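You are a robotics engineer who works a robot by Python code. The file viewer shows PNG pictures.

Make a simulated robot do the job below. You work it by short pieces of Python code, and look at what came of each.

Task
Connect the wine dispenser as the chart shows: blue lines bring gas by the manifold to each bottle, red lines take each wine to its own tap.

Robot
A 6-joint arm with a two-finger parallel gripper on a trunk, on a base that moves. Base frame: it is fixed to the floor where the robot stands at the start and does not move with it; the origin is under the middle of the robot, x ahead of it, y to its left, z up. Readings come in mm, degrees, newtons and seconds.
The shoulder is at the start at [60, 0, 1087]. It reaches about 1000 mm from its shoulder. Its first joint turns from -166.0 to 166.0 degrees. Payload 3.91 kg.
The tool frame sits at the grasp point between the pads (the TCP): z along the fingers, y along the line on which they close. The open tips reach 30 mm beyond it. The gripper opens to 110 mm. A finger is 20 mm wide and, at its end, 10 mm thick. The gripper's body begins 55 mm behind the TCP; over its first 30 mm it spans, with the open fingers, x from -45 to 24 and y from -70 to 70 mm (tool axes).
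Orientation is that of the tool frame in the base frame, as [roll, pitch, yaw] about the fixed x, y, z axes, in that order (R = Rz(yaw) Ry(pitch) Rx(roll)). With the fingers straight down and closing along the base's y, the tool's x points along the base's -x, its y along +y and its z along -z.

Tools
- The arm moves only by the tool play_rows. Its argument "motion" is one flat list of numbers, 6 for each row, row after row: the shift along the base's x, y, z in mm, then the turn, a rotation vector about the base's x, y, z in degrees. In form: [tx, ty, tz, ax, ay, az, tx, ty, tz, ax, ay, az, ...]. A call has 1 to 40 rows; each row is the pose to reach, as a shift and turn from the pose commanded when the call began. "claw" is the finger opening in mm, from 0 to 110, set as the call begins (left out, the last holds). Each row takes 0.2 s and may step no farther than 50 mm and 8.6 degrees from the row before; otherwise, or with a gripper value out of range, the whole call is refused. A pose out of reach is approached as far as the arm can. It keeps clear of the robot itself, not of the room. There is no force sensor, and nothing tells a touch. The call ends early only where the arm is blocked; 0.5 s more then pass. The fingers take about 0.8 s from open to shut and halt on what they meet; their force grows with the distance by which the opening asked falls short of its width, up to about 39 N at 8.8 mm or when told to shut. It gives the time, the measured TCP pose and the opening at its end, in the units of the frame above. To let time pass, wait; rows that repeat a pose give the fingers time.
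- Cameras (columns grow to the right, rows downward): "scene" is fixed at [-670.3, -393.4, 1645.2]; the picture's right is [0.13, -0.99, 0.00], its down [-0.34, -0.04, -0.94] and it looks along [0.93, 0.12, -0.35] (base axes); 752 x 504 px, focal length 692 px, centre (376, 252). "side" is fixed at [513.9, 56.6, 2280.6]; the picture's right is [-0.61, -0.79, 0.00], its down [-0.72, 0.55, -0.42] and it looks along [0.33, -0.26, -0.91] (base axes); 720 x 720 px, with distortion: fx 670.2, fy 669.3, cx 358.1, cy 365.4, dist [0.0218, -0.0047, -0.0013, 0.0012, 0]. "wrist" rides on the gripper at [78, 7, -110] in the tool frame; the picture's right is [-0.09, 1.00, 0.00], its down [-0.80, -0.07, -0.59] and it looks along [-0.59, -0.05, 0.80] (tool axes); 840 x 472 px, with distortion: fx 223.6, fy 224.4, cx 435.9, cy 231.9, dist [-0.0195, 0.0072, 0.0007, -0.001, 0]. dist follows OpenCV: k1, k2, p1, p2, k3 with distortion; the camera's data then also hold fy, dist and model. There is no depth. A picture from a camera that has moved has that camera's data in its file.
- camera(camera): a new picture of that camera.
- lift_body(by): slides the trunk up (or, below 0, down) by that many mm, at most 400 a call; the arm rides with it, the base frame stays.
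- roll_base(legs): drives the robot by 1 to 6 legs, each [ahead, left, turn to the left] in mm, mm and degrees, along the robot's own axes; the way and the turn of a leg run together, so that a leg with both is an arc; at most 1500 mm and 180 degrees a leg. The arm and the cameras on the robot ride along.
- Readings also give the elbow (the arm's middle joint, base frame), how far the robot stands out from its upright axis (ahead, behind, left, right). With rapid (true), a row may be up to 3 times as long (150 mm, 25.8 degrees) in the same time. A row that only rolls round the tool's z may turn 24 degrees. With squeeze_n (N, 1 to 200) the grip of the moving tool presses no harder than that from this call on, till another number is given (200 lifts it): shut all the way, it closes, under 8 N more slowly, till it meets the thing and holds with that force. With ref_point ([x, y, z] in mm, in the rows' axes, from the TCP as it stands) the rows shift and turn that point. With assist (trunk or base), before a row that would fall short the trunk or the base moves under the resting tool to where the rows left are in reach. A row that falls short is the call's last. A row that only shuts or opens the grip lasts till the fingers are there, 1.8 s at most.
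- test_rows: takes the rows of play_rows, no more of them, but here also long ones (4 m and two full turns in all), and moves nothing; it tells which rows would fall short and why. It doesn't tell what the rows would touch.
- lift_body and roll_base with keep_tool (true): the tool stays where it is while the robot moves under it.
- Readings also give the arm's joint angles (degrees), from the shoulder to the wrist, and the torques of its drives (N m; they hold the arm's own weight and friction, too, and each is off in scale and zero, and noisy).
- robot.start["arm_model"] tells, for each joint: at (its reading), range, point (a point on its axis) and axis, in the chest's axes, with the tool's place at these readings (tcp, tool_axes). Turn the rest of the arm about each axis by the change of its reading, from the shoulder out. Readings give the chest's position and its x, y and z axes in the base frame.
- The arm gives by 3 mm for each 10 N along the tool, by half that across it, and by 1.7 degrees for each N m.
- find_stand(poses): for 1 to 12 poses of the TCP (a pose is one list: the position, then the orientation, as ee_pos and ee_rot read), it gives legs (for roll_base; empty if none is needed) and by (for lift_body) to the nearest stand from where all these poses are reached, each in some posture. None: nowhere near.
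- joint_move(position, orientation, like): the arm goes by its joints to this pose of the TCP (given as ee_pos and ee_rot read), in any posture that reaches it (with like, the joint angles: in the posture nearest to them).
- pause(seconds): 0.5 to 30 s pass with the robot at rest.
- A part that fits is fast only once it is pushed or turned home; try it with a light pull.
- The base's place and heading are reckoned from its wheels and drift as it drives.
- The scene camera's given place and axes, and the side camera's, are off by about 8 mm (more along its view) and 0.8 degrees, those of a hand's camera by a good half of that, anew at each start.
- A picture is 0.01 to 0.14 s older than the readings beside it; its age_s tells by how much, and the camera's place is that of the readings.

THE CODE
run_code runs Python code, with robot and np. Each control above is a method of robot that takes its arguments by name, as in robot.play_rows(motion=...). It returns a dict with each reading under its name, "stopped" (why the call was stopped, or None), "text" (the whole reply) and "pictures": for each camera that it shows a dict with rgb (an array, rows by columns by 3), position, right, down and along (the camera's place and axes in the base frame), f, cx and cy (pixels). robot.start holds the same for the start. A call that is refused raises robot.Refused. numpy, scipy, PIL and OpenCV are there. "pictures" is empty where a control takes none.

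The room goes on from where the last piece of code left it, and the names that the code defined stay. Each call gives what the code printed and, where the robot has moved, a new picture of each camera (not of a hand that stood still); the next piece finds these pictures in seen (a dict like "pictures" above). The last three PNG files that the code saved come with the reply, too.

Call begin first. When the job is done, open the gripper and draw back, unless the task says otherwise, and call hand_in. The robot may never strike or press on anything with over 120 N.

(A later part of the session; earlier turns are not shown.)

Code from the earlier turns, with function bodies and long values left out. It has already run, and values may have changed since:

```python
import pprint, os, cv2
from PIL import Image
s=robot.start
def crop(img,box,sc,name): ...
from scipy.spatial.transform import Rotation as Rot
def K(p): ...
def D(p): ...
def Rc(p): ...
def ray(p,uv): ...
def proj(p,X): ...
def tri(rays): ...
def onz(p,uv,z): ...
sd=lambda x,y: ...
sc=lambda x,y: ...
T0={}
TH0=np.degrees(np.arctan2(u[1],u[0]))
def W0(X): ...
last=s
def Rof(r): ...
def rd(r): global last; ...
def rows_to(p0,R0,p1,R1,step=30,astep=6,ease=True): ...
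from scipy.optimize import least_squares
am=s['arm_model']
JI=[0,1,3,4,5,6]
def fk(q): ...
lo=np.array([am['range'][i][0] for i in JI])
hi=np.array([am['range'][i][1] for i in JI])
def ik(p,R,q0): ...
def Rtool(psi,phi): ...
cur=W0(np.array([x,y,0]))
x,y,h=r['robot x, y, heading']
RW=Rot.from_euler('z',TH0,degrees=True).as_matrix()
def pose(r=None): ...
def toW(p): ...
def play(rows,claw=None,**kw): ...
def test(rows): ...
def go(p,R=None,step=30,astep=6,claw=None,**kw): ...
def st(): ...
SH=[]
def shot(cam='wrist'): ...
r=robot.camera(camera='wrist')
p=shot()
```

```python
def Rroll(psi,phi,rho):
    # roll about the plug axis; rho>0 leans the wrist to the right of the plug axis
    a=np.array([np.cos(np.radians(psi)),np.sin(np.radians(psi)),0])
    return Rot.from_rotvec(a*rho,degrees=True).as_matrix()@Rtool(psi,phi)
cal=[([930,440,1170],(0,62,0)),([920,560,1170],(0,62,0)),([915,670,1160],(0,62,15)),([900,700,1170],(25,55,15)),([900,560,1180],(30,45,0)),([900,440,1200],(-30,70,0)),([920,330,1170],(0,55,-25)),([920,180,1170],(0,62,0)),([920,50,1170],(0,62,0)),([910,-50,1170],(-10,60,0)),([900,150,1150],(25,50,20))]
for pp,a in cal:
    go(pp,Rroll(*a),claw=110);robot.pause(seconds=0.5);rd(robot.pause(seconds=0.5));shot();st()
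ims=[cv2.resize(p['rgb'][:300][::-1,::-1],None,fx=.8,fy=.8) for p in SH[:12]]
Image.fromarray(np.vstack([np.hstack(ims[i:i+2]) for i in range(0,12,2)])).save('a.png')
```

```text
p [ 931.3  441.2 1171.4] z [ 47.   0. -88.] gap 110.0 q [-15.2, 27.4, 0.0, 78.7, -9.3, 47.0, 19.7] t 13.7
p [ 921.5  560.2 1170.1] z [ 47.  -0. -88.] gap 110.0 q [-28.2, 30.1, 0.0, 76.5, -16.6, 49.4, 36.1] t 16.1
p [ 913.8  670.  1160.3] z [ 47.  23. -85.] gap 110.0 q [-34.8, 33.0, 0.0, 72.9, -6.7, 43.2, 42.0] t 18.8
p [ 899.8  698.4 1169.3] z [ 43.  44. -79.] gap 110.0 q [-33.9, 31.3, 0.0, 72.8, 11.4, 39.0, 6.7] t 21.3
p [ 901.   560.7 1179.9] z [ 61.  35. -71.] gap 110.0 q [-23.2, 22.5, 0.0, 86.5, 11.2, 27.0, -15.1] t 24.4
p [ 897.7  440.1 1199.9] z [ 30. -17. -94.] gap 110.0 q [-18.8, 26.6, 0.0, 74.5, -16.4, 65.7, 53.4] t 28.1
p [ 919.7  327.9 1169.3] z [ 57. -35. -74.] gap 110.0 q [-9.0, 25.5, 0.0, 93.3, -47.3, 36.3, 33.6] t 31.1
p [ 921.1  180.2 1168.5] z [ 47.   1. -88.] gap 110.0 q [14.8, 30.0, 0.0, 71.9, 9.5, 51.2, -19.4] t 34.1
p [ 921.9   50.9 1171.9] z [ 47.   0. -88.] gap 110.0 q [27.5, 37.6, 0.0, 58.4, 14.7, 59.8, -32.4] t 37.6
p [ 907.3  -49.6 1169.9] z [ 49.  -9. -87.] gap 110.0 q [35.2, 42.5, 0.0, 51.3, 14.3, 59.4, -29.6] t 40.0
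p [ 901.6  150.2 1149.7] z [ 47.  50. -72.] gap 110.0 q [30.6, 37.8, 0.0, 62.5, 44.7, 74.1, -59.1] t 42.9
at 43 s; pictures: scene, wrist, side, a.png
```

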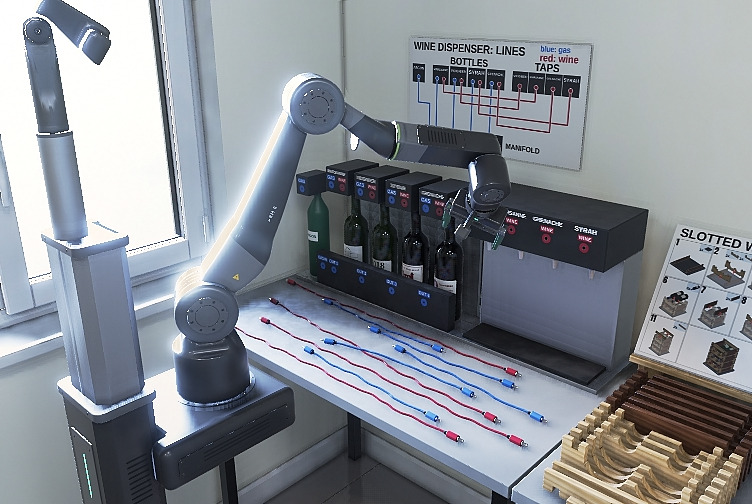

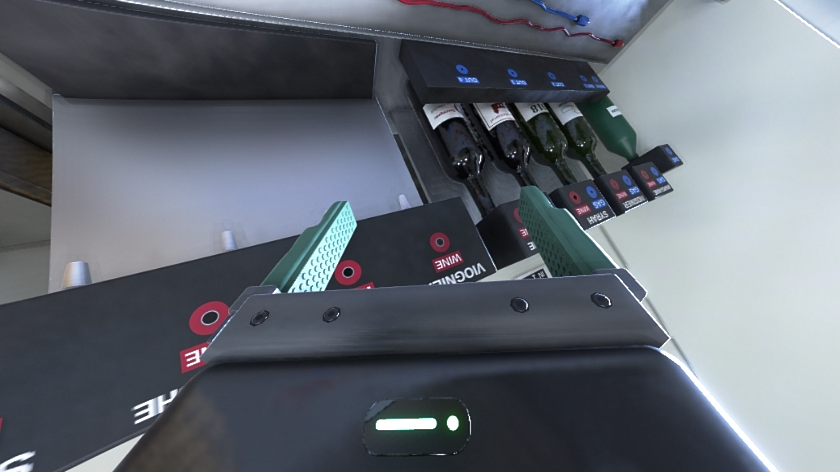

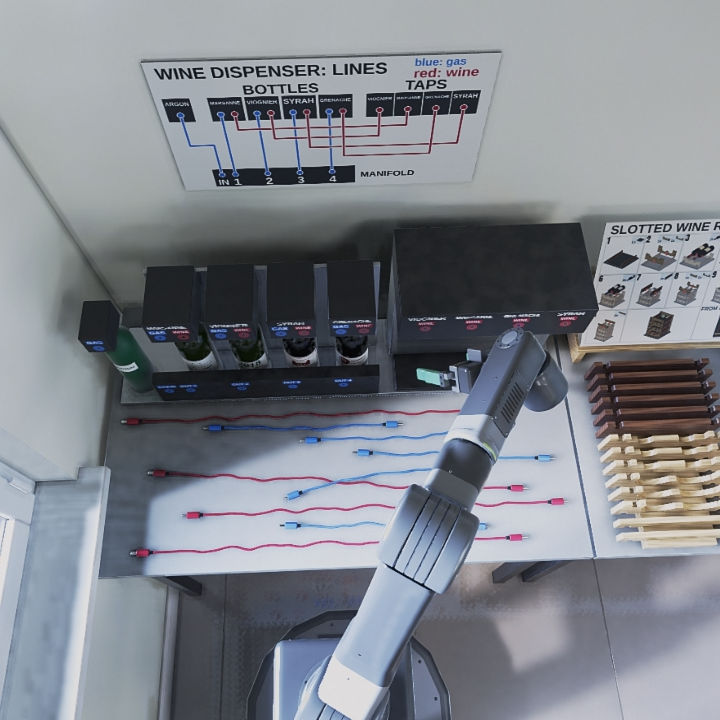

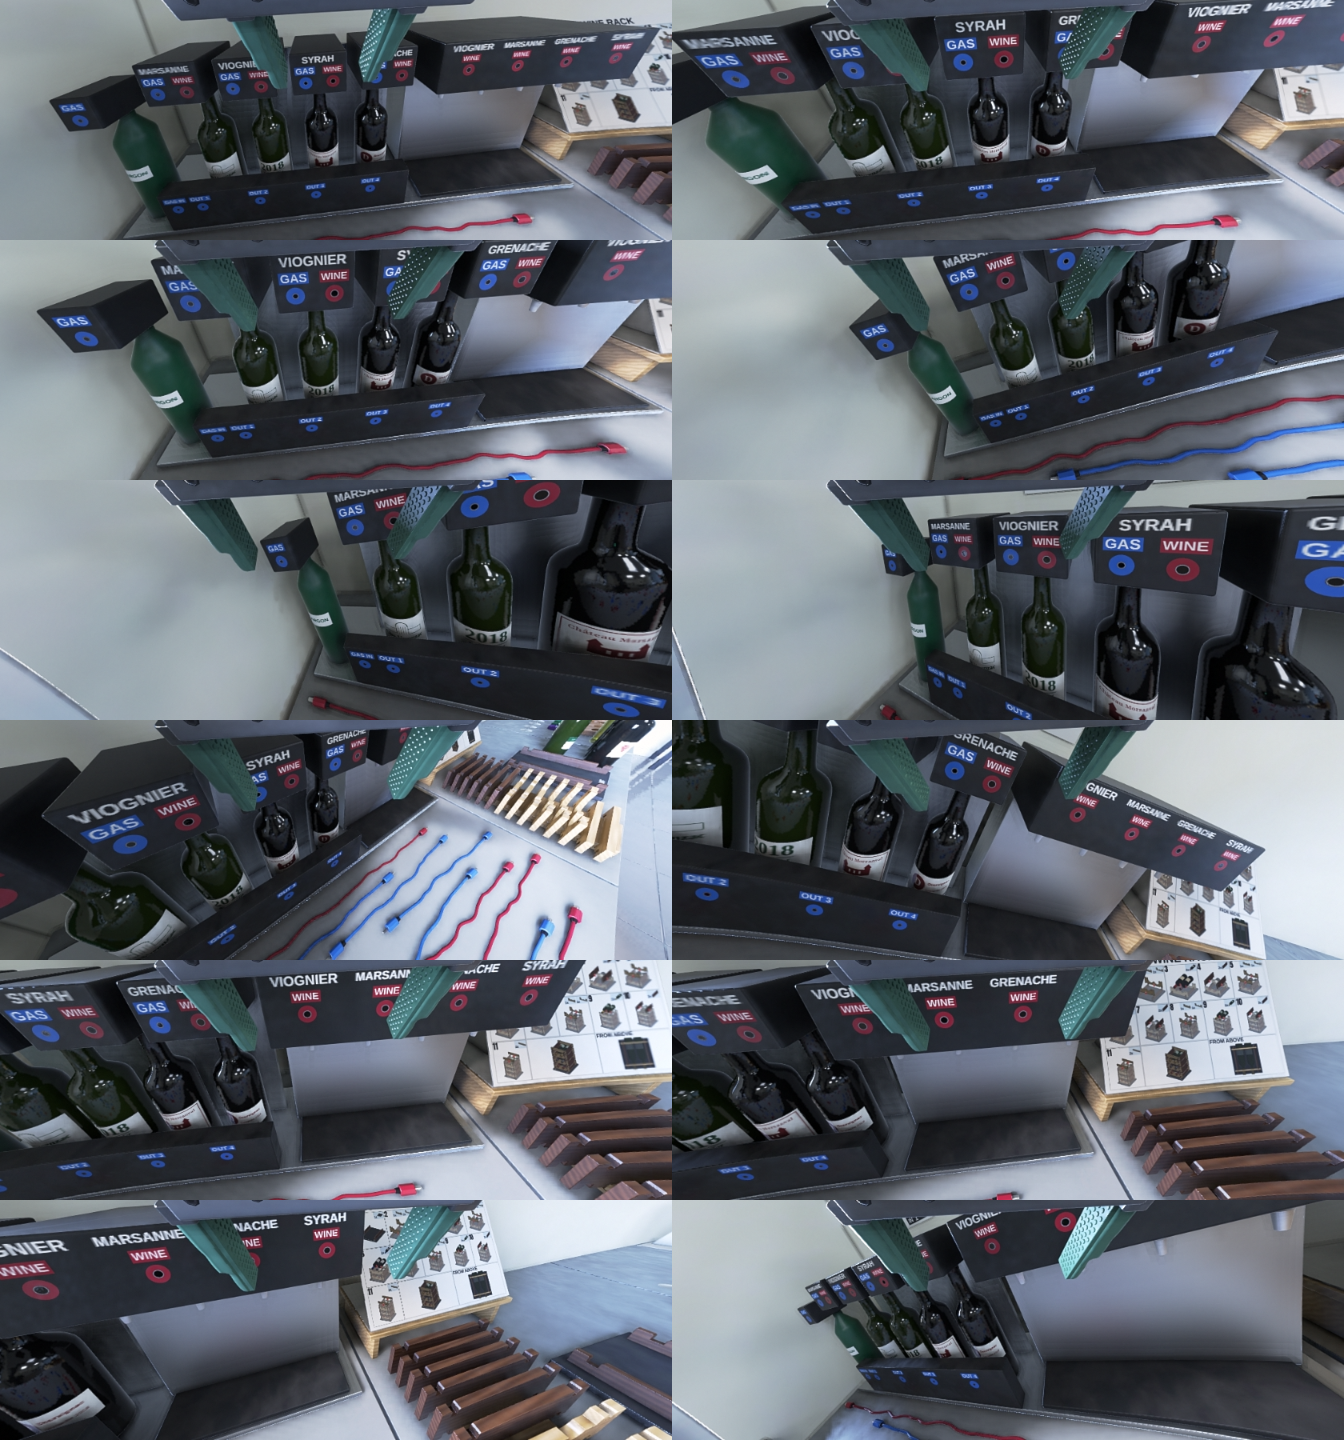

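```python
SK=['argon','g1','w1','g2','w2','g3','w3','g4','w4','t1','t2','t3','t4','in','o1','o2','o3','o4']
S={k:W0(T0[k]) for k in SK}
def rect(p,c,ex,ey,hw,hh,res):
    xs=np.arange(-hw,hw+1e-6,res);ys=np.arange(-hh,hh+1e-6,res)
    G=np.array(c,float)+xs[None,:,None]*np.array(ex,float)+ys[:,None,None]*np.array(ey,float)
    cc=(G.reshape(-1,3)-p['position'])@Rc(p);z=np.maximum(cc[:,2],1e-3);x=cc[:,0]/z;y=cc[:,1]/z
    k1,k2,p1,p2,k3=D(p);r2=x*x+y*y;f=1+k1*r2+k2*r2*r2+k3*r2**3
    U=p['f']*(x*f+2*p1*x*y+p2*(r2+2*x*x))+p['cx'];V=p.get('fy',p['f'])*(y*f+p1*(r2+2*y*y)+2*p2*x*y)+p['cy']
    U=np.clip(U,-1e4,1e4);V=np.clip(V,-1e4,1e4)
    return cv2.remap(p['rgb'],U.reshape(G.shape[:2]).astype(np.float32),V.reshape(G.shape[:2]).astype(np.float32),cv2.INTER_CUBIC)
ims=[rect(SH[i],[998,380,1130],[0,-1,0],[0,0,-1],500,50,.6) for i in range(12)]
Image.fromarray(np.vstack(ims[:8])).save('a.png')
for p in SH[:3]:
    print(np.round(p['tR'].T@(p['position']-p['tp']),2), np.round(p['tR'].T@Rc(p),4).tolist())
```

```text
[  76.5    6.7 -109.2] [[-0.0871, -0.8001, -0.5934], [0.9962, -0.0715, -0.0498], [-0.0026, -0.5956, 0.8033]]
[  78.1    6.2 -109.6] [[-0.0873, -0.8004, -0.593], [0.9963, -0.0701, -0.0521], [0.0001, -0.5954, 0.8035]]
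[  78.8    7.  -110. ] [[-0.0882, -0.8006, -0.5927], [0.9961, -0.0721, -0.051], [-0.0019, -0.5949, 0.8038]]
at 43 s; pictures: a.png
```

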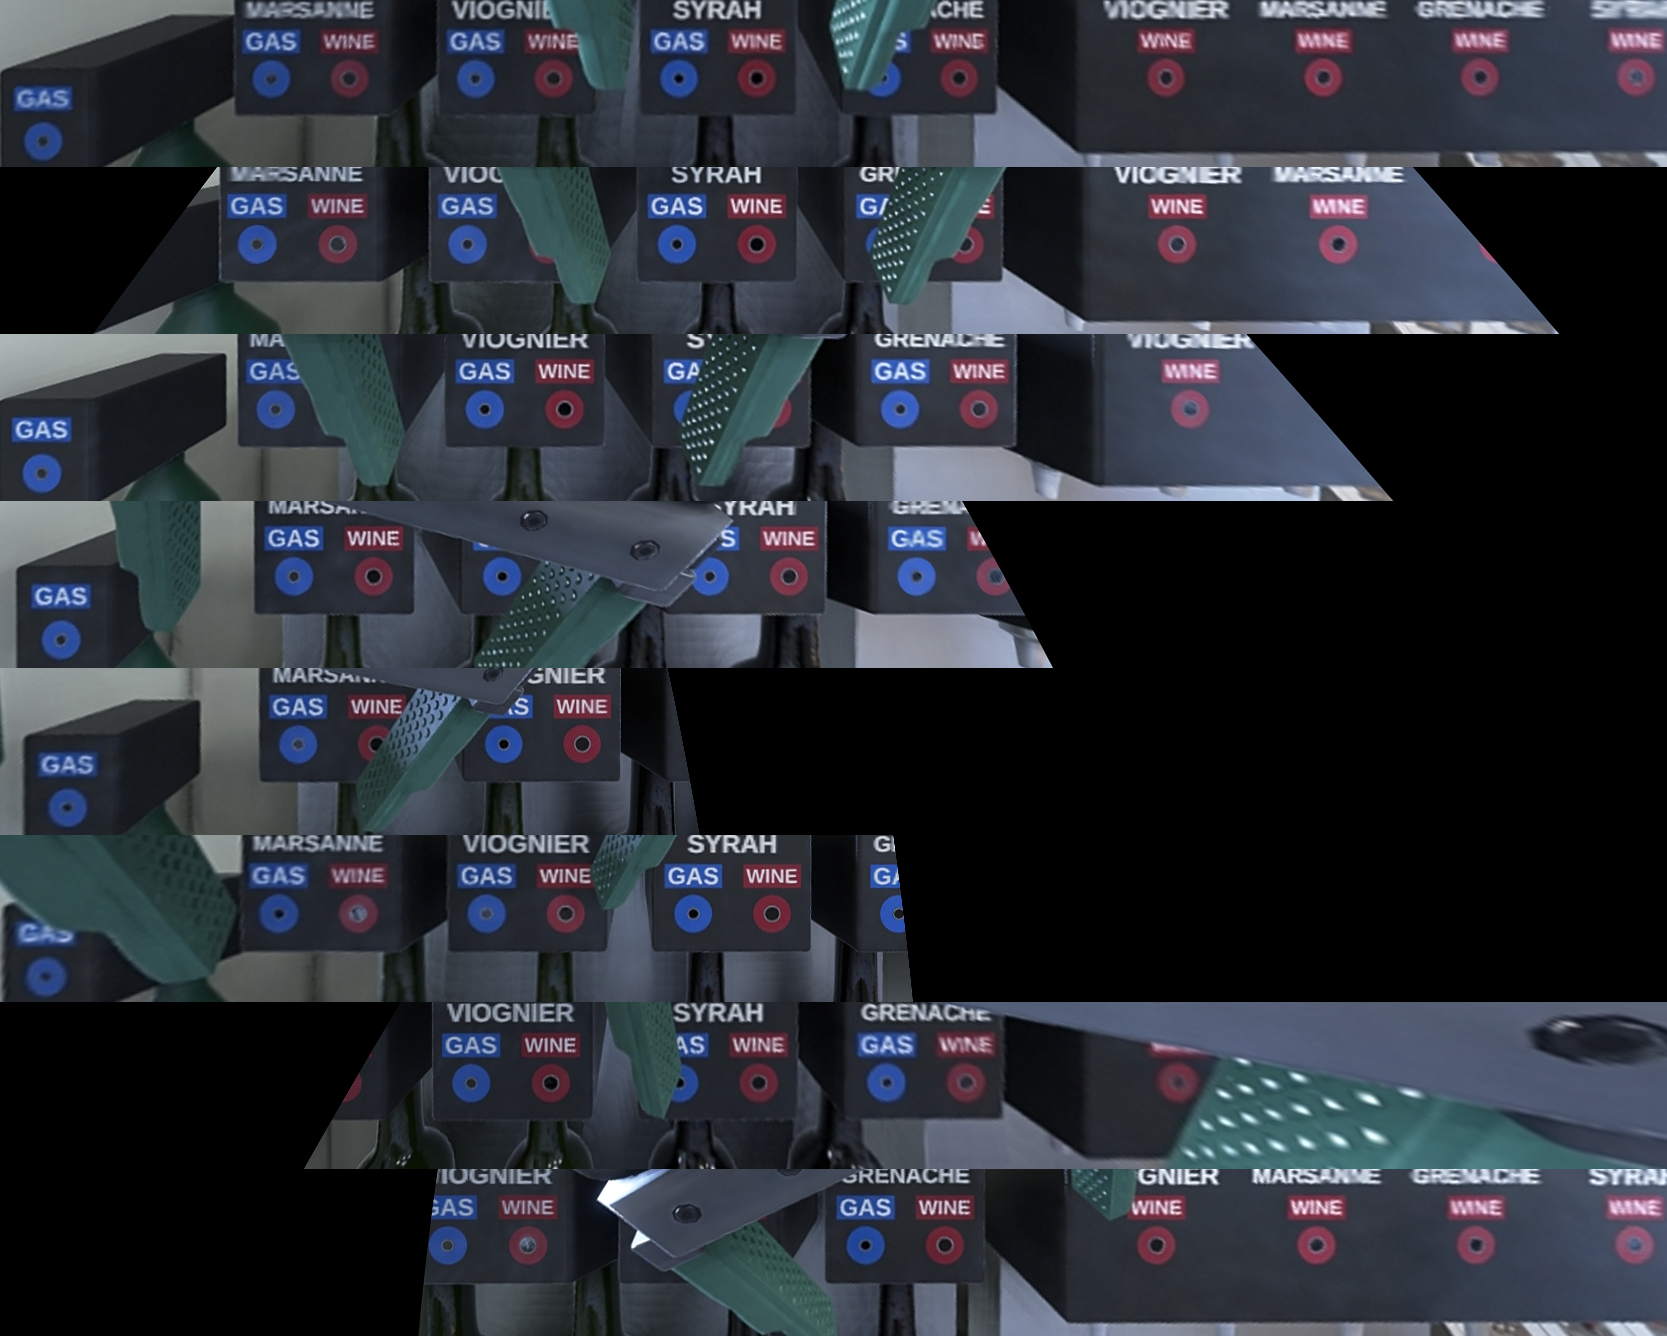

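```python
isblue=lambda k:k[0] in 'agio'
def cness(im,blue):
    im=im.astype(np.float32);R_,G_,B_=im[...,0],im[...,1],im[...,2]
    return (B_-R_) if blue else (R_-G_)
PU=np.array([1.,0,0]);PV=np.array([0,1.,0]);PZ=np.array([0,0,1.])
def ring_t(res,blue,ro=11.0):
    xs=np.arange(-14,14+1e-6,res);r=np.hypot(xs[None],xs[:,None]);ri=3.2 if blue else 4.8
    return cv2.GaussianBlur(((r<ro)&(r>ri)).astype(np.float32),(0,0),.7/res)
def subpk(m):
    j,i=np.unravel_index(np.argmax(m),m.shape);sc_=m[j,i]
    if 0<i<m.shape[1]-1 and 0<j<m.shape[0]-1:
        dx=.5*(m[j,i-1]-m[j,i+1])/(m[j,i-1]-2*m[j,i]+m[j,i+1]);dy=.5*(m[j-1,i]-m[j+1,i])/(m[j-1,i]-2*m[j,i]+m[j+1,i]);return i+dx,j+dy,sc_
    return i,j,-1
def detect(p,c,blue,srch=12,res=.25):
    hw=14+srch;im=rect(p,c,-PV,-PZ,hw,hw,res)
    m=cv2.matchTemplate(cness(im,blue),ring_t(res,blue),cv2.TM_CCOEFF_NORMED);i,j,q=subpk(m)
    X=np.array(c)-PV*(i*res-srch)-PZ*(j*res-srch);return X,q
for k in SK: S[k]=S[k]+[-10,-2,0]
def gather(shots,cams,srch,thr=.93):
    ob=[]
    for n,(p0,p) in enumerate(zip(shots,cams)):
        for k in SK:
            cc=(S[k]-p['position'])@Rc(p)
            if cc[2]<50: continue
            uv=proj(p,S[k])
            if not(25<uv[0]<815 and 12<uv[1]<460) or np.linalg.norm(cc)>520: continue
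            if (S[k]-p['position'])@PU/np.linalg.norm(cc)<.4: continue
            X,q=detect(p,S[k],isblue(k),srch)
            if q>thr: ob.append((n,k,proj(p,X),q,X))
    return ob
ob=gather(SH,SH,14);print(len(ob))
def corr(p,h,dp=np.zeros(6)):
    q=dict(p);R=Rc(p);q['position']=p['position']+R@h[:3]+dp[:3];R=Rot.from_rotvec(dp[3:],degrees=True).as_matrix()@R@Rot.from_rotvec(h[3:6],degrees=True).as_matrix()
    q['right'],q['down'],q['along']=R.T;return q
def ba(shots,ob,sp=.7,sa=.1):
    N=len(shots);byn={}
    for o in ob: byn.setdefault(o[0],[]).append(o)
    def f(x):
        h=x[:6];P=dict(zip(SK,x[6:6+54].reshape(-1,3)));d=x[60:].reshape(-1,6);out=[]
        for n,os_ in byn.items():
            q=corr(shots[n],h,d[n]);uv=np.atleast_2d(proj(q,np.array([P[o[1]] for o in os_])));out.append(((uv-np.array([o[2] for o in os_]))/.15).ravel())
        out+= [(d[:,:3]/sp).ravel(),(d[:,3:]/sa).ravel(),h[:3]/5,h[3:]/.6,(x[6:60]-np.ravel([S[k] for k in SK]))/30]
        return np.concatenate(out)
    x0=np.r_[np.zeros(6),np.ravel([S[k] for k in SK]),np.zeros(6*N)]
    o=least_squares(f,x0,loss='soft_l1',f_scale=2.,max_nfev=30);x=o.x
    print('rms px',np.sqrt(np.mean(o.fun[:2*len(ob)]**2))*.15)
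    cov=np.linalg.inv(o.jac.T@o.jac);print('h',np.round(x[:6],2).tolist(),'sd',np.round(np.sqrt(np.diag(cov))[:6],2).tolist())
    return x[:6],dict(zip(SK,x[6:60].reshape(-1,3))),x[60:].reshape(-1,6)
H,S1,dd=ba(SH,ob)
for k in SK: print(k,S1[k],sum(o[1]==k for o in ob))
print(np.round(dd,2).tolist())
```

```text
62
rms px 0.25863224318146744
h [-6.52, 0.37, 3.92, -0.29, -0.34, 0.03] sd [1.2, 2.11, 1.17, 0.16, 0.17, 0.09]
argon [ 988.5  820.  1105. ] 1
g1 [ 988.5  692.9 1139.6] 3
w1 [ 987.8  648.7 1139.8] 2
g2 [ 988.1  577.6 1139.8] 5
w2 [ 988.2  533.6 1139.7] 4
g3 [ 987.   462.6 1140. ] 4
w3 [ 987.1  418.9 1140. ] 5
g4 [ 987.8  346.6 1139.6] 3
w4 [ 988.5  301.9 1139.4] 3
t1 [ 988.4  183.8 1139.4] 6
t2 [ 987.6   93.4 1139.5] 5
t3 [ 987.4    3.  1139. ] 4
t4 [ 987.2  -89.  1138.6] 1
in [990.3 741.1 878.7] 2
o1 [989.3 692.6 880.3] 2
o2 [989.7 577.7 879.1] 4
o3 [990.3 462.  877.9] 5
o4 [990.2 346.2 877.6] 3
[[0.29, -0.68, -0.64, 0.01, 0.04, -0.05], [0.84, -1.22, -1.15, -0.04, -0.02, 0.02], [1.31, -2.56, -1.98, 0.11, -0.07, 0.14], [2.28, -0.91, 0.35, 0.09, -0.16, 0.18], [-1.04, 0.8, 1.94, 0.03, -0.03, 0.04], [-1.2, 0.16, 0.85, -0.1, -0.16, 0.22], [0.48, -0.73, 0.24, -0.02, -0.26, 0.01], [-0.66, -1.25, -0.45, 0.04, 0.45, -0.42], [0.32, -1.13, -0.67, 0.09, 0.17, -0.31], [0.09, -0.81, -0.59, -0.08, 0.19, -0.89], [-0.0, 0.0, -0.0, 0.0, 0.0, 0.0], [-1.29, -0.45, 0.76, -0.09, -0.22, -0.19]]
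at 43 s; pictures: none, as the robot has not moved
```

```python
def gn(f,x0,it=8,rob=None):
    x=x0.copy()
    for _ in range(it):
        r0=f(x);J=np.array([(f(x+1e-4*e)-r0)/1e-4 for e in np.eye(len(x))]).T
        w=np.ones(len(r0))
        if rob and _>1: w[:rob]=1/np.sqrt(1+(r0[:rob]/2.5)**2)
        dx=np.linalg.lstsq(J*w[:,None],-r0*w,rcond=None)[0];x+=dx
    return x,f(x),np.linalg.inv((J*w[:,None]).T@(J*w[:,None]))
def ba(shots,ob,sp=.7,sa=.1):
    N=len(shots);byn={}
    for o in ob: byn.setdefault(o[0],[]).append(o)
    def f(x):
        h=x[:6];P=dict(zip(SK,x[6:6+54].reshape(-1,3)));d=x[60:].reshape(-1,6);out=[]
        for n,os_ in byn.items():
            q=corr(shots[n],h,d[n]);uv=np.atleast_2d(proj(q,np.array([P[o[1]] for o in os_])));out.append(((uv-np.array([o[2] for o in os_]))/.12).ravel())
        out+= [(d[:,:3]/sp).ravel(),(d[:,3:]/sa).ravel(),h[:3]/5,h[3:]/.6,(x[6:60]-np.ravel([S[k] for k in SK]))/30]
        return np.concatenate(out)
    x0=np.r_[np.zeros(6),np.ravel([S[k] for k in SK]),np.zeros(6*N)]
    x,r_,cov=gn(f,x0,6,2*len(ob))
    print('rms px',np.sqrt(np.mean(r_[:2*len(ob)]**2))*.12,'med',np.median(abs(r_[:2*len(ob)]))*.12)
    print('h',np.round(x[:6],2).tolist(),'sd',np.round(np.sqrt(np.diag(cov))[:6],2).tolist())
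    return x[:6],dict(zip(SK,x[6:60].reshape(-1,3))),x[60:].reshape(-1,6)
H,S,dd=ba(SH,ob)
ob=gather(SH,[corr(p,H) for p in SH],6,.9);print(len(ob))
H,S,dd=ba(SH,ob)
for k in SK: print(k,S[k],sum(o[1]==k for o in ob))
print(np.round(dd,2).tolist())
```

```text
rms px 0.028193292118630288 med 0.011417948633379638
h [1.15, -2.81, 10.03, 0.08, -0.08, -0.08] sd [0.78, 1.34, 0.82, 0.12, 0.12, 0.07]
99
rms px 0.03996203303244052 med 0.021454932270160043
h [1.64, -2.18, 10.4, 0.07, -0.14, -0.08] sd [0.65, 1.14, 0.73, 0.09, 0.07, 0.05]
argon [ 989.3  829.8 1100.4] 5
g1 [ 989.9  702.4 1135.1] 6
w1 [ 990.1  658.5 1135.1] 4
g2 [ 990.3  587.6 1135.2] 8
w2 [ 990.4  543.7 1135.2] 6
g3 [ 990.4  472.8 1135.3] 6
w3 [ 990.6  428.9 1135.3] 7
g4 [ 990.8  358.  1135.3] 6
w4 [ 990.9  314.1 1135.4] 5
t1 [ 991.2  196.2 1135.4] 8
t2 [ 991.5  106.4 1135.4] 6
t3 [ 992.    16.  1135.3] 4
t4 [ 992.1  -73.9 1135.5] 2
in [989.4 749.7 876.4] 4
o1 [989.6 701.9 876.3] 4
o2 [990.2 587.3 875.6] 7
o3 [990.5 472.5 875.7] 5
o4 [990.8 357.7 875.8] 6
[[-0.69, 0.36, -0.1, 0.02, 0.05, 0.0], [-0.29, 0.09, 0.15, -0.01, 0.04, 0.03], [0.08, -0.74, -0.84, 0.02, 0.02, 0.01], [0.64, -0.41, -0.5, -0.01, 0.04, 0.02], [-0.37, -0.05, 0.1, 0.04, -0.03, -0.11], [0.13, 0.36, 0.65, -0.01, -0.09, 0.0], [0.89, 0.57, 0.11, 0.05, -0.02, 0.1], [-0.6, -0.45, 0.73, -0.02, -0.03, -0.07], [-0.36, 0.54, -0.05, 0.01, -0.01, 0.08], [0.21, 0.31, 0.18, -0.01, -0.02, -0.01], [0.52, -0.87, -0.01, -0.07, -0.02, -0.06], [-0.16, 0.27, -0.43, 0.06, 0.06, 0.03]]
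at 43 s; pictures: none, as the robot has not moved
```

```python
def wshot():
    rd(robot.pause(seconds=0.5));p=shot();return corr(p,H)
def zoom(p,uv,hw,hh,sc_,rot=True):
    x,y=int(round(uv[0])),int(round(uv[1]));im=Image.fromarray(p['rgb']).crop((x-hw,y-hh,x+hw,y+hh)).resize((2*hw*sc_,2*hh*sc_),Image.BICUBIC)
    return im.rotate(180) if rot else im
go([820,400,1080],Rtool(45,65),claw=50);st()
R=Rtool(90,65)
go(np.array([690,490,805])-R[:,2]*70,R);st()
p=wshot()
zoom(p,(420,150),200,140,4).save('a.png')
Image.fromarray(rect(p,[690,490,805],-PV,-PU,80,60,.15)).save('b.png')
```

```text
p [ 819.2  400.1 1080.3] z [ 30.  30. -91.] gap 50.2 q [-3.4, 23.5, 0.0, 94.4, 23.4, 45.5, -56.0] t 45.4
p [690.2 461.5 868.5] z [ -0.  42. -91.] gap 50.2 q [-7.1, 45.8, 0.0, 108.3, 49.9, 33.1, -127.3] t 48.4
at 49 s; pictures: scene, wrist, side, a.png, b.png
```

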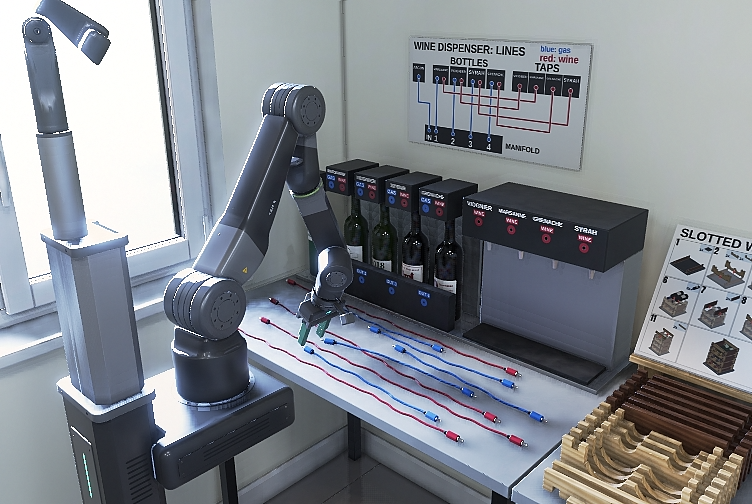

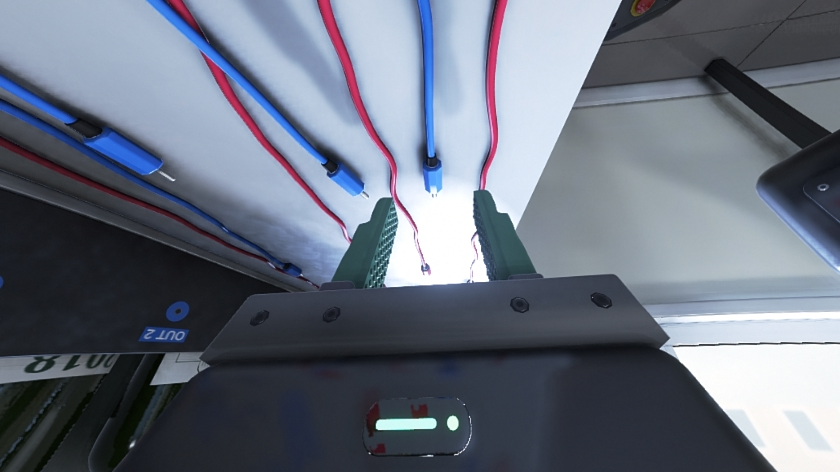

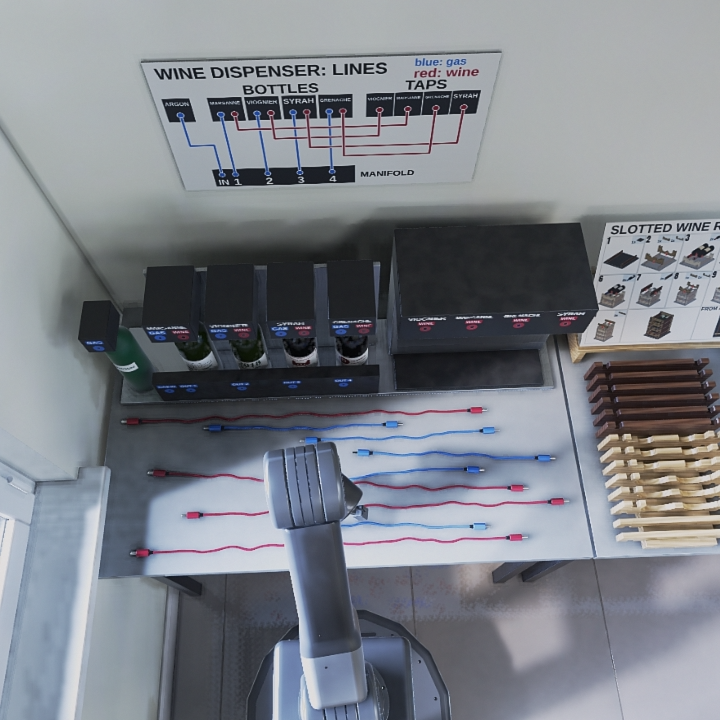

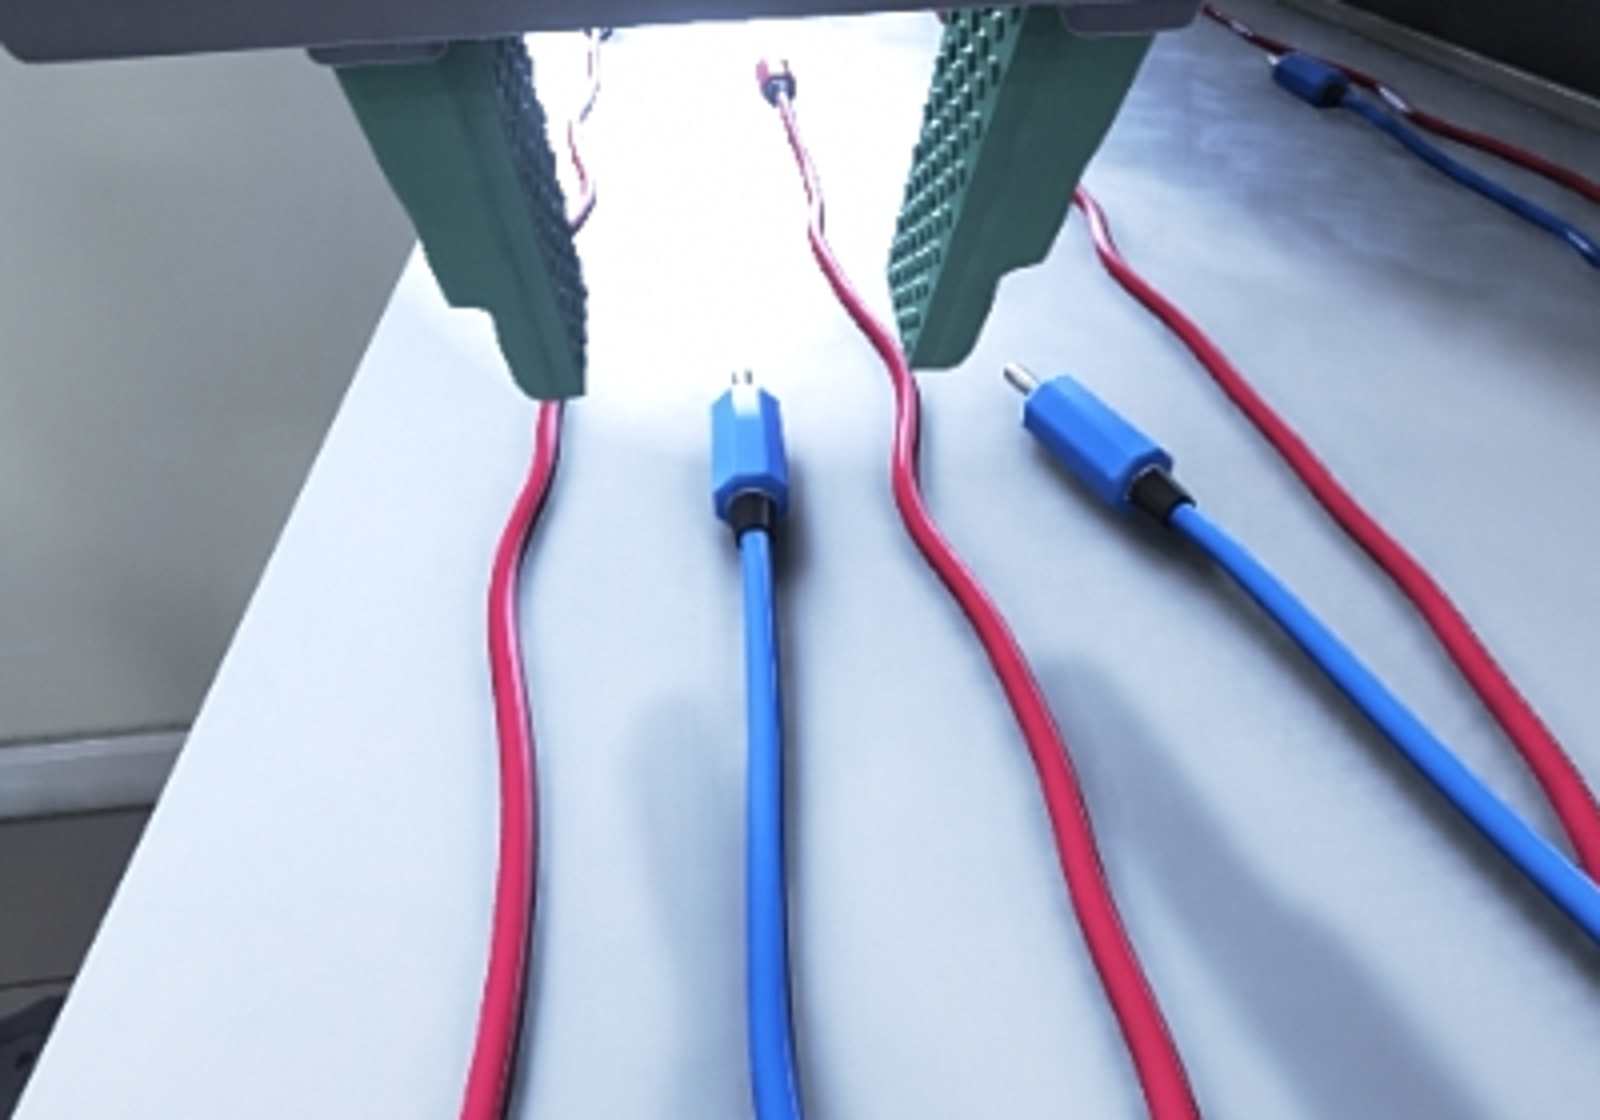

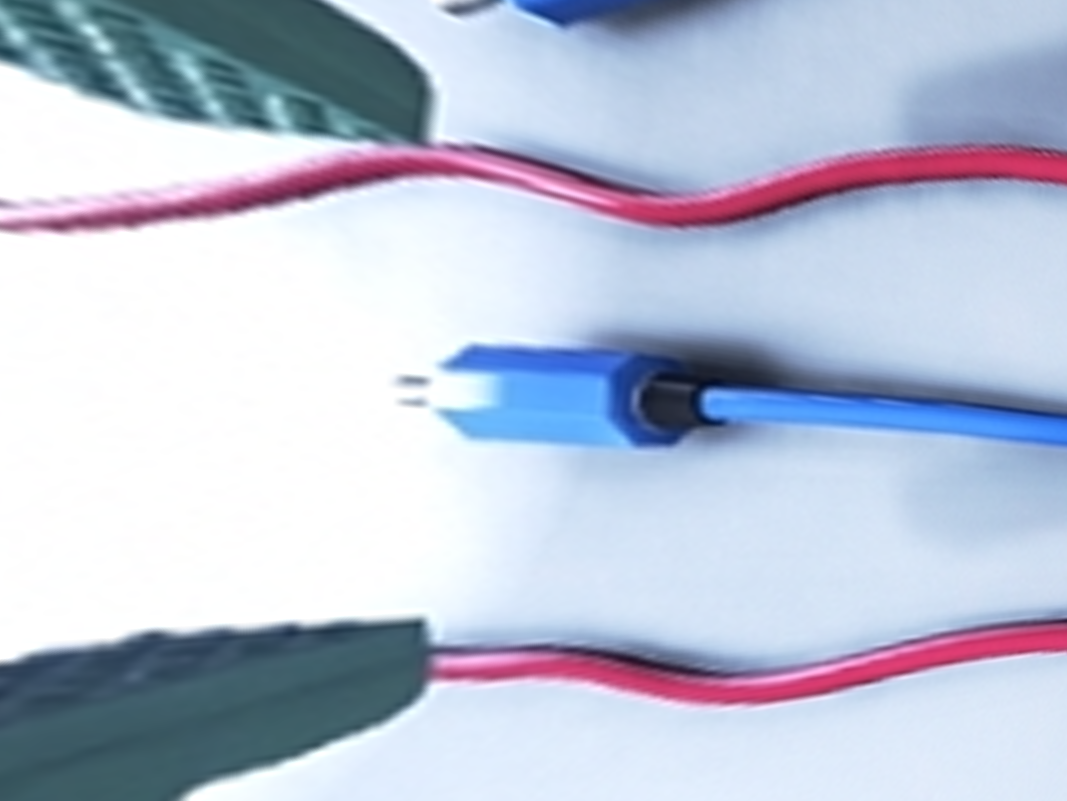

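```python
n0=len(SH)-1
c=np.array([845,322,803.])
for psi,phi,dist in [(90,65,60),(45,80,55),(0,88,55),(-45,85,55),(-90,70,60)]:
    R=Rtool(psi,phi);go(c-R[:,2]*dist,R,claw=70);st();wshot()
ims=[]
for p in SH[n0+1:]:
    q=corr(p,H);ims.append(np.array(zoom(q,proj(q,c),50,40,6,False)))
ims.append(ims[0]*0)
Image.fromarray(np.vstack([np.hstack(ims[:3]),np.hstack(ims[3:6])])).save('a.png')
Image.fromarray(np.vstack([rect(corr(p,H),c,-PV,-PU,50,15,.1) for p in SH[n0+1:]])).save('b.png')
print(n0,len(SH))
```

```text
p [845.5 296.7 857.7] z [ -0.  42. -91.] gap 70.6 q [12.0, 57.1, 0.0, 79.2, 30.7, 53.6, -122.9] t 51.1
p [838.2 314.3 855.2] z [ 13.  13. -98.] gap 70.6 q [2.8, 52.4, 0.0, 91.4, 15.2, 29.9, -61.3] t 53.8
p [842.6 321.2 860.4] z [   3.   -0. -100.] gap 70.6 q [-1.5, 53.1, 0.0, 90.5, -0.3, 34.4, 1.5] t 56.4
p [842.6 325.9 856.4] z [   6.   -6. -100.] gap 70.6 q [-3.4, 53.1, 0.0, 93.1, -7.0, 30.6, 54.0] t 59.1
p [843.4 342.3 859.5] z [  0. -34. -94.] gap 70.6 q [-10.8, 55.5, 0.0, 94.2, -32.5, 38.7, 127.7] t 61.7
12 18
at 62 s; pictures: scene, wrist, side, a.png, b.png
```

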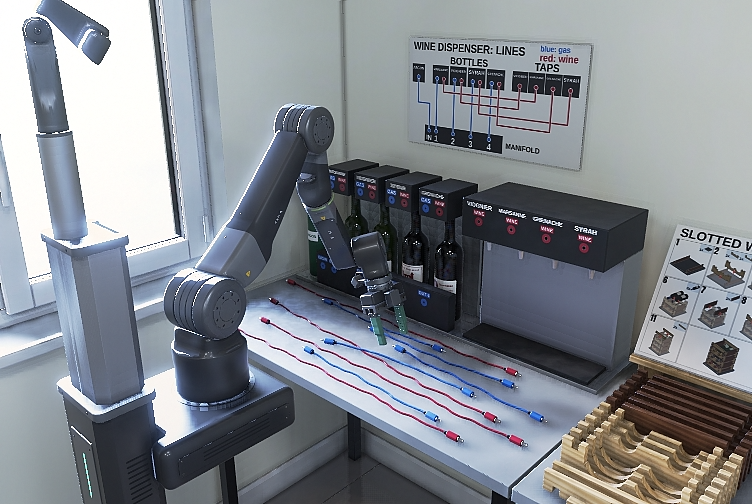

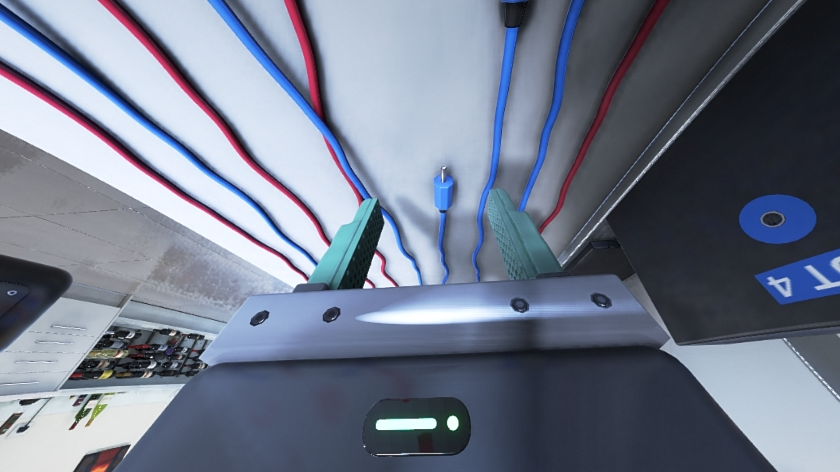

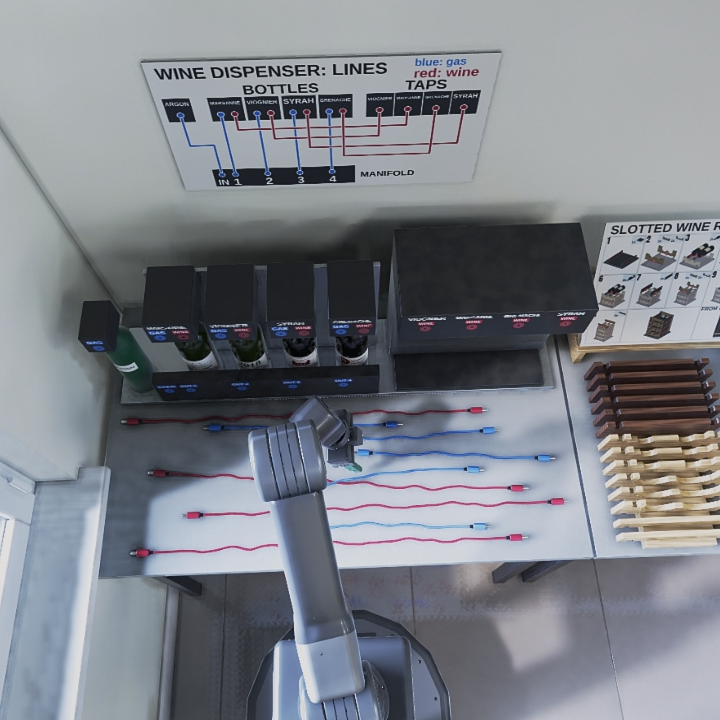

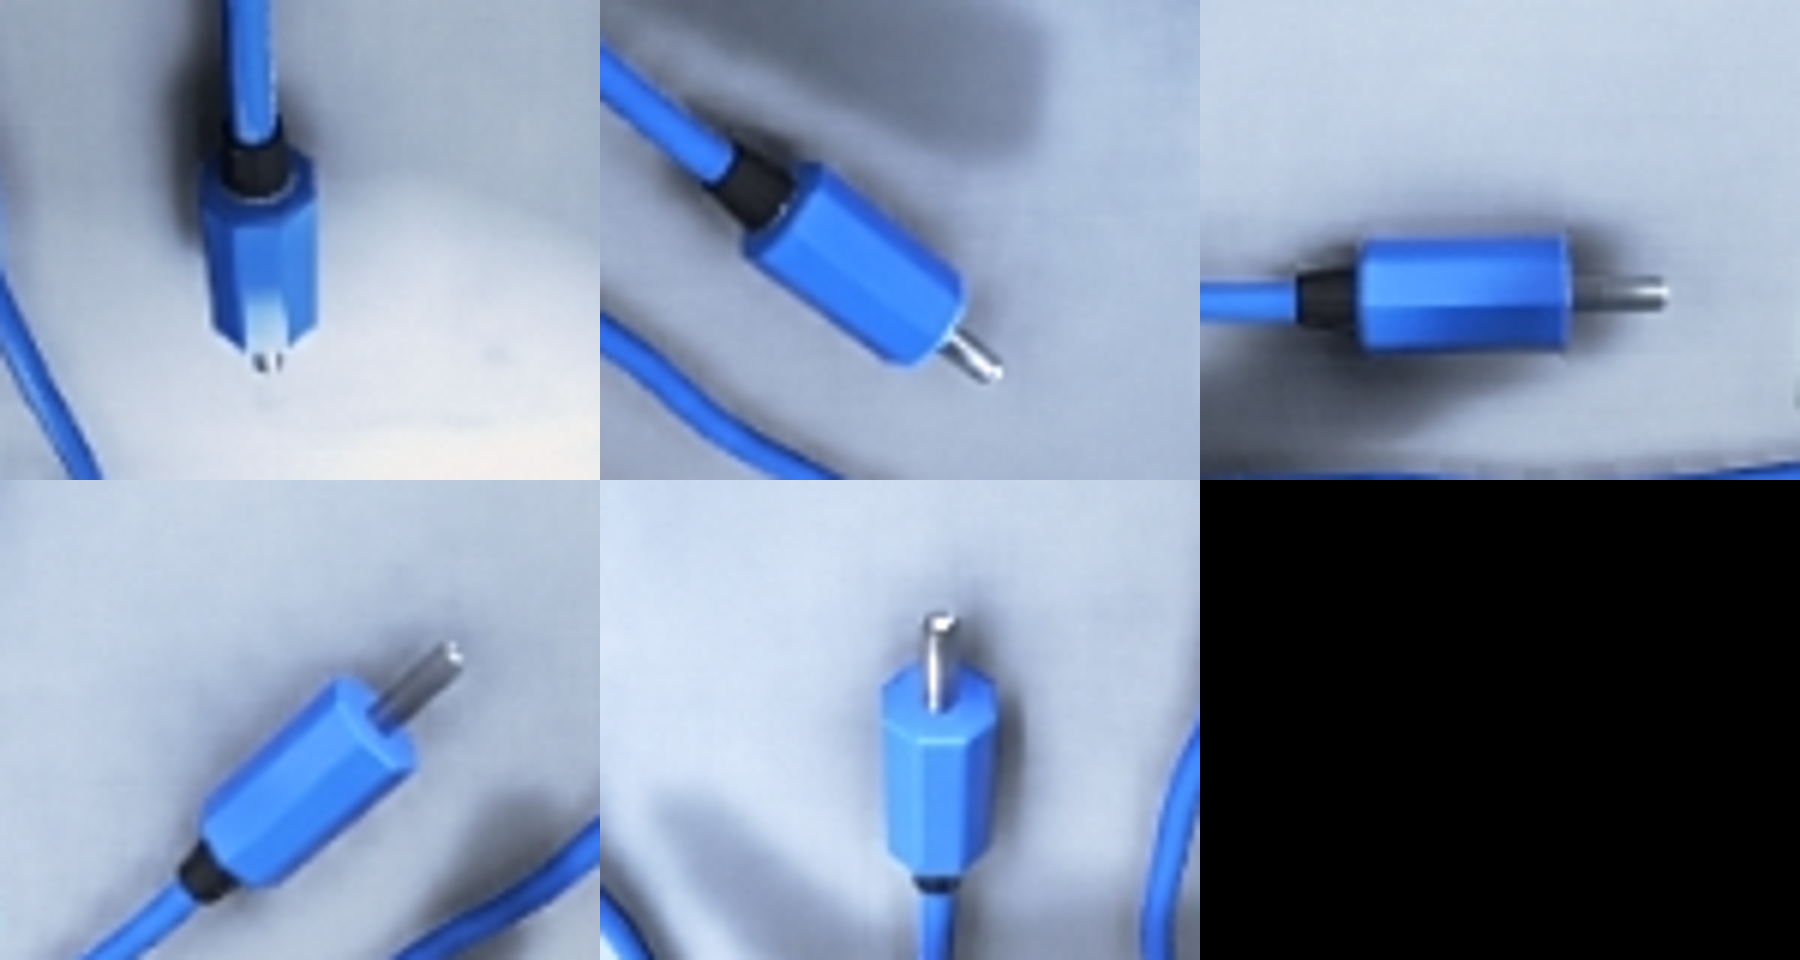

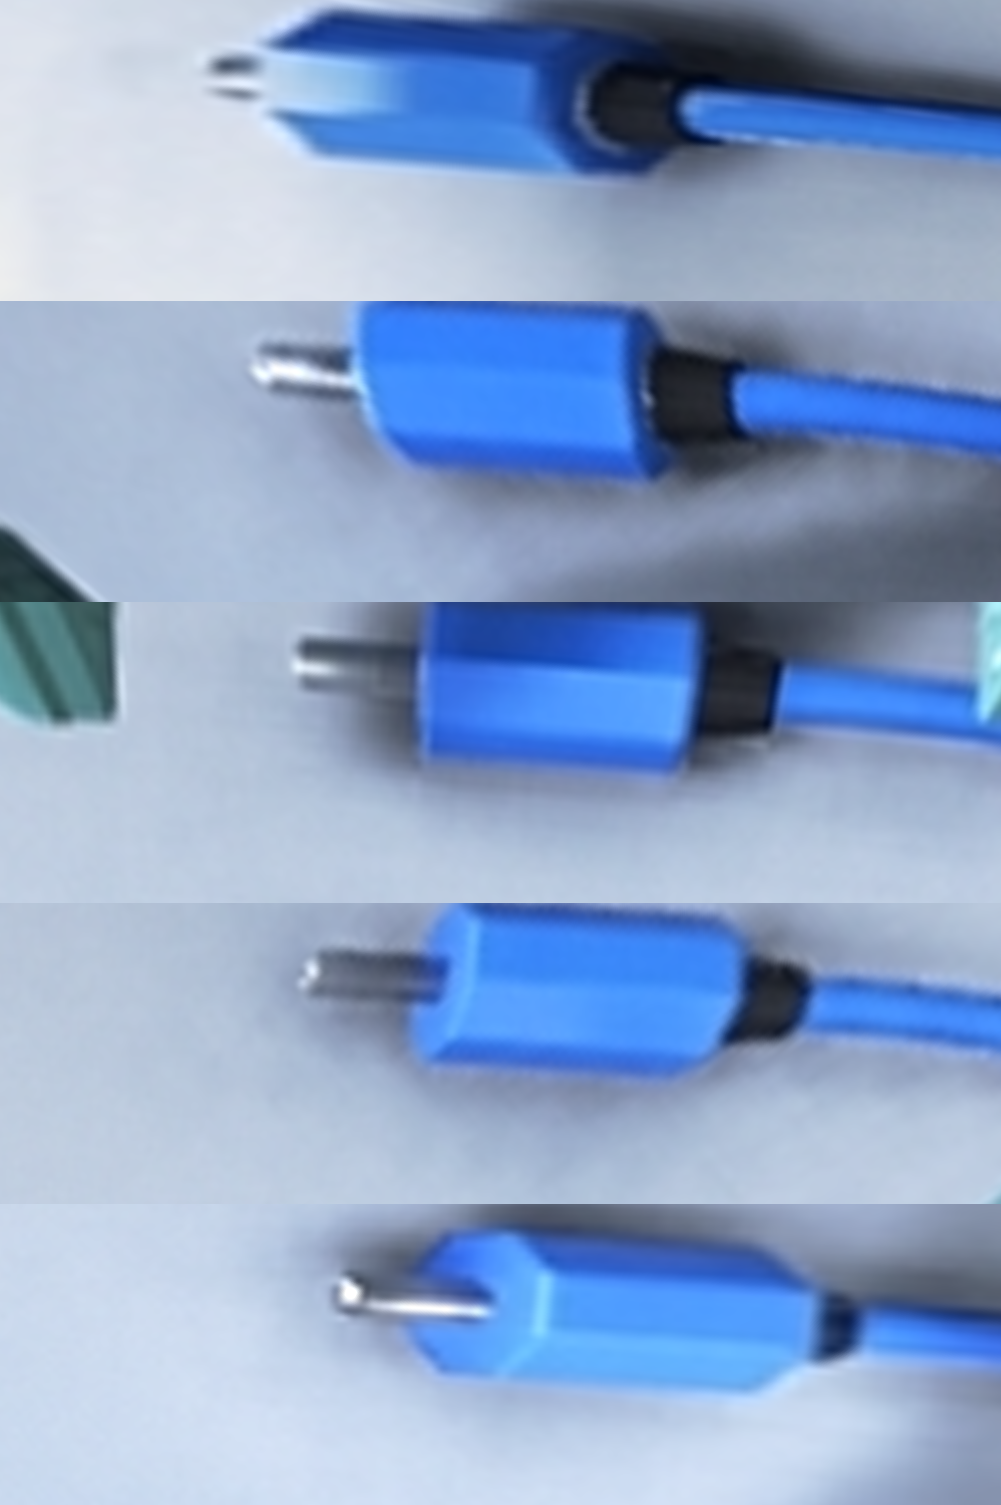

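```python
from scipy.spatial import ConvexHull
from scipy.ndimage import map_coordinates, gaussian_filter1d
def Rplug(psi,pit=0,rol=0): # columns: axis, left, up ; pit>0 tip up
    return Rot.from_euler('ZYX',[psi,-pit,rol],degrees=True).as_matrix()
GB=dict(w=14.5,L=26.,Lp=13.,rp=2.1,Lb=9.,rb=4.)
def verts(c,Rp,g):
    an=np.radians(22.5+45*np.arange(8));r=g['w']/2/np.cos(np.radians(22.5))
    V=np.array([[sx*g['L']/2,r*np.cos(a),r*np.sin(a)] for sx in(1,-1) for a in an]);return c+V@Rp.T
def segd(P,a,b):
    t=np.clip((P-a)@(b-a)/((b-a)@(b-a)+1e-9),0,1);return np.linalg.norm(P-a-t[:,None]*(b-a),axis=1)
def edges(p,c,Rp,g,blue,sr=2.5,mask=None):
    uv=proj(p,verts(c,Rp,g));h=ConvexHull(uv).vertices;F=cness(p['rgb'],blue);cen=uv.mean(0);out=[]
    ppm=p['f']/((c-p['position'])@p['along']);a=Rp[:,0]
    e=proj(p,[c+a*g['L']/2,c+a*(g['L']/2+g['Lp']),c-a*g['L']/2,c-a*(g['L']/2+30)])
    ss=np.arange(-sr-1,sr+1.01,.1);facing=(p['position']-c)@a
    for i,j in zip(h,np.roll(h,-1)):
        d=uv[j]-uv[i];l=np.linalg.norm(d)
        if l<2.5: continue
        n=np.array([d[1],-d[0]])/l
        if n@(uv[i]-cen)<0: n=-n
        for t in np.arange(1,l-.99,1.)/l:
            P=uv[i]+t*d
            if facing>-g['L']/2 and segd(P[None],e[0],e[1])[0]<g['rp']*ppm+1.5 and i<8 and j<8 and facing>g['L']/2: continue
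            if segd(P[None],e[2],e[3])[0]<g['rb']*ppm+1.5 and i>=8 and j>=8: continue
            Q=P+ss[:,None]*n;v=map_coordinates(F,[Q[:,1],Q[:,0]],order=1);gr=-gaussian_filter1d(v,5,order=1,mode='nearest')*10
            k=np.argmax(gr[10:-10])+10
            if k<=10 or k>=len(ss)-11 or gr[k]<12: continue
            out.append((i,j,t,n,P+ss[k]*n,min(gr[k],50)/50))
    return out
def eres(p,c,Rp,g,E):
    uv=proj(p,verts(c,Rp,g));return np.array([((uv[i]+t*(uv[j]-uv[i]))-Q)@n*w for i,j,t,n,Q,w in E])
def overlay(p,c,Rp,g,hw=36,sc_=8,E=None,pts=None,cen=None):
    u0=np.round(proj(p,c if cen is None else cen)).astype(int);im=np.array(zoom(p,u0,hw,hw,sc_,False)).copy()
    T=lambda uv:tuple(np.round(((np.array(uv)-u0+hw+.5)*sc_-.5)).astype(int).tolist())
    uv=proj(p,verts(c,Rp,g));h=ConvexHull(uv).vertices
    for i,j in zip(h,np.roll(h,-1)): cv2.line(im,T(uv[i]),T(uv[j]),(255,255,0),1)
    a=Rp[:,0];an=np.linspace(0,2*np.pi,25)
    for x,r_ in ((g['L']/2+g['Lp'],g['rp']),(-g['L']/2-g['Lb'],g['rb']*.8)):
        q=proj(p,c+a*x+r_*(np.cos(an)[:,None]*Rp[:,1]+np.sin(an)[:,None]*Rp[:,2]))
        for i in range(24): cv2.line(im,T(q[i]),T(q[i+1]),(0,255,0),1)
    for e in (E or []): cv2.circle(im,T(e[4]),1,(255,0,255),-1)
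    for X in (pts if pts is not None else []): cv2.drawMarker(im,T(proj(p,X)),(0,255,255),cv2.MARKER_CROSS,9,1)
    return np.ascontiguousarray(im[::-1,::-1])
sh=SH[13:18];x=np.r_[843,316,807,86,14.5,26,np.zeros(15)]
for it in range(6):
    g=dict(GB,w=x[4],L=x[5]);cams=[corr(p,H,np.r_[x[6+3*i:9+3*i],0,0,0]) for i,p in enumerate(sh)]
    Es=[edges(p,x[:3],Rplug(x[3]),g,True,5 if it<2 else 2) for p in cams]
    def f(x):
        g=dict(GB,w=x[4],L=x[5])
        return np.r_[np.concatenate([eres(corr(p,H,np.r_[x[6+3*i:9+3*i],0,0,0]),x[:3],Rplug(x[3]),g,Es[i]) for i,p in enumerate(sh)])/.3,x[6:]/.7]
    x,r_,cov=gn(f,x,4,sum(map(len,Es)))
print(np.round(x,2).tolist(),np.std(r_)*.3)
ims=[overlay(p,x[:3],Rplug(x[3]),g,E=E) for p,E in zip(cams,Es)];ims.append(ims[0]*0)
Image.fromarray(np.vstack([np.hstack(ims[:3]),np.hstack(ims[3:6])])).save('a.png')
```

```text
[849.56, 317.47, 807.13, 85.65, 13.01, 25.31, -0.16, 0.49, -1.11, 0.46, -0.47, 0.75, -0.73, 0.53, 1.71, 0.02, 0.32, 0.54, 0.42, -0.87, -1.89] 0.19179955147447045
at 62 s; pictures: a.png
```

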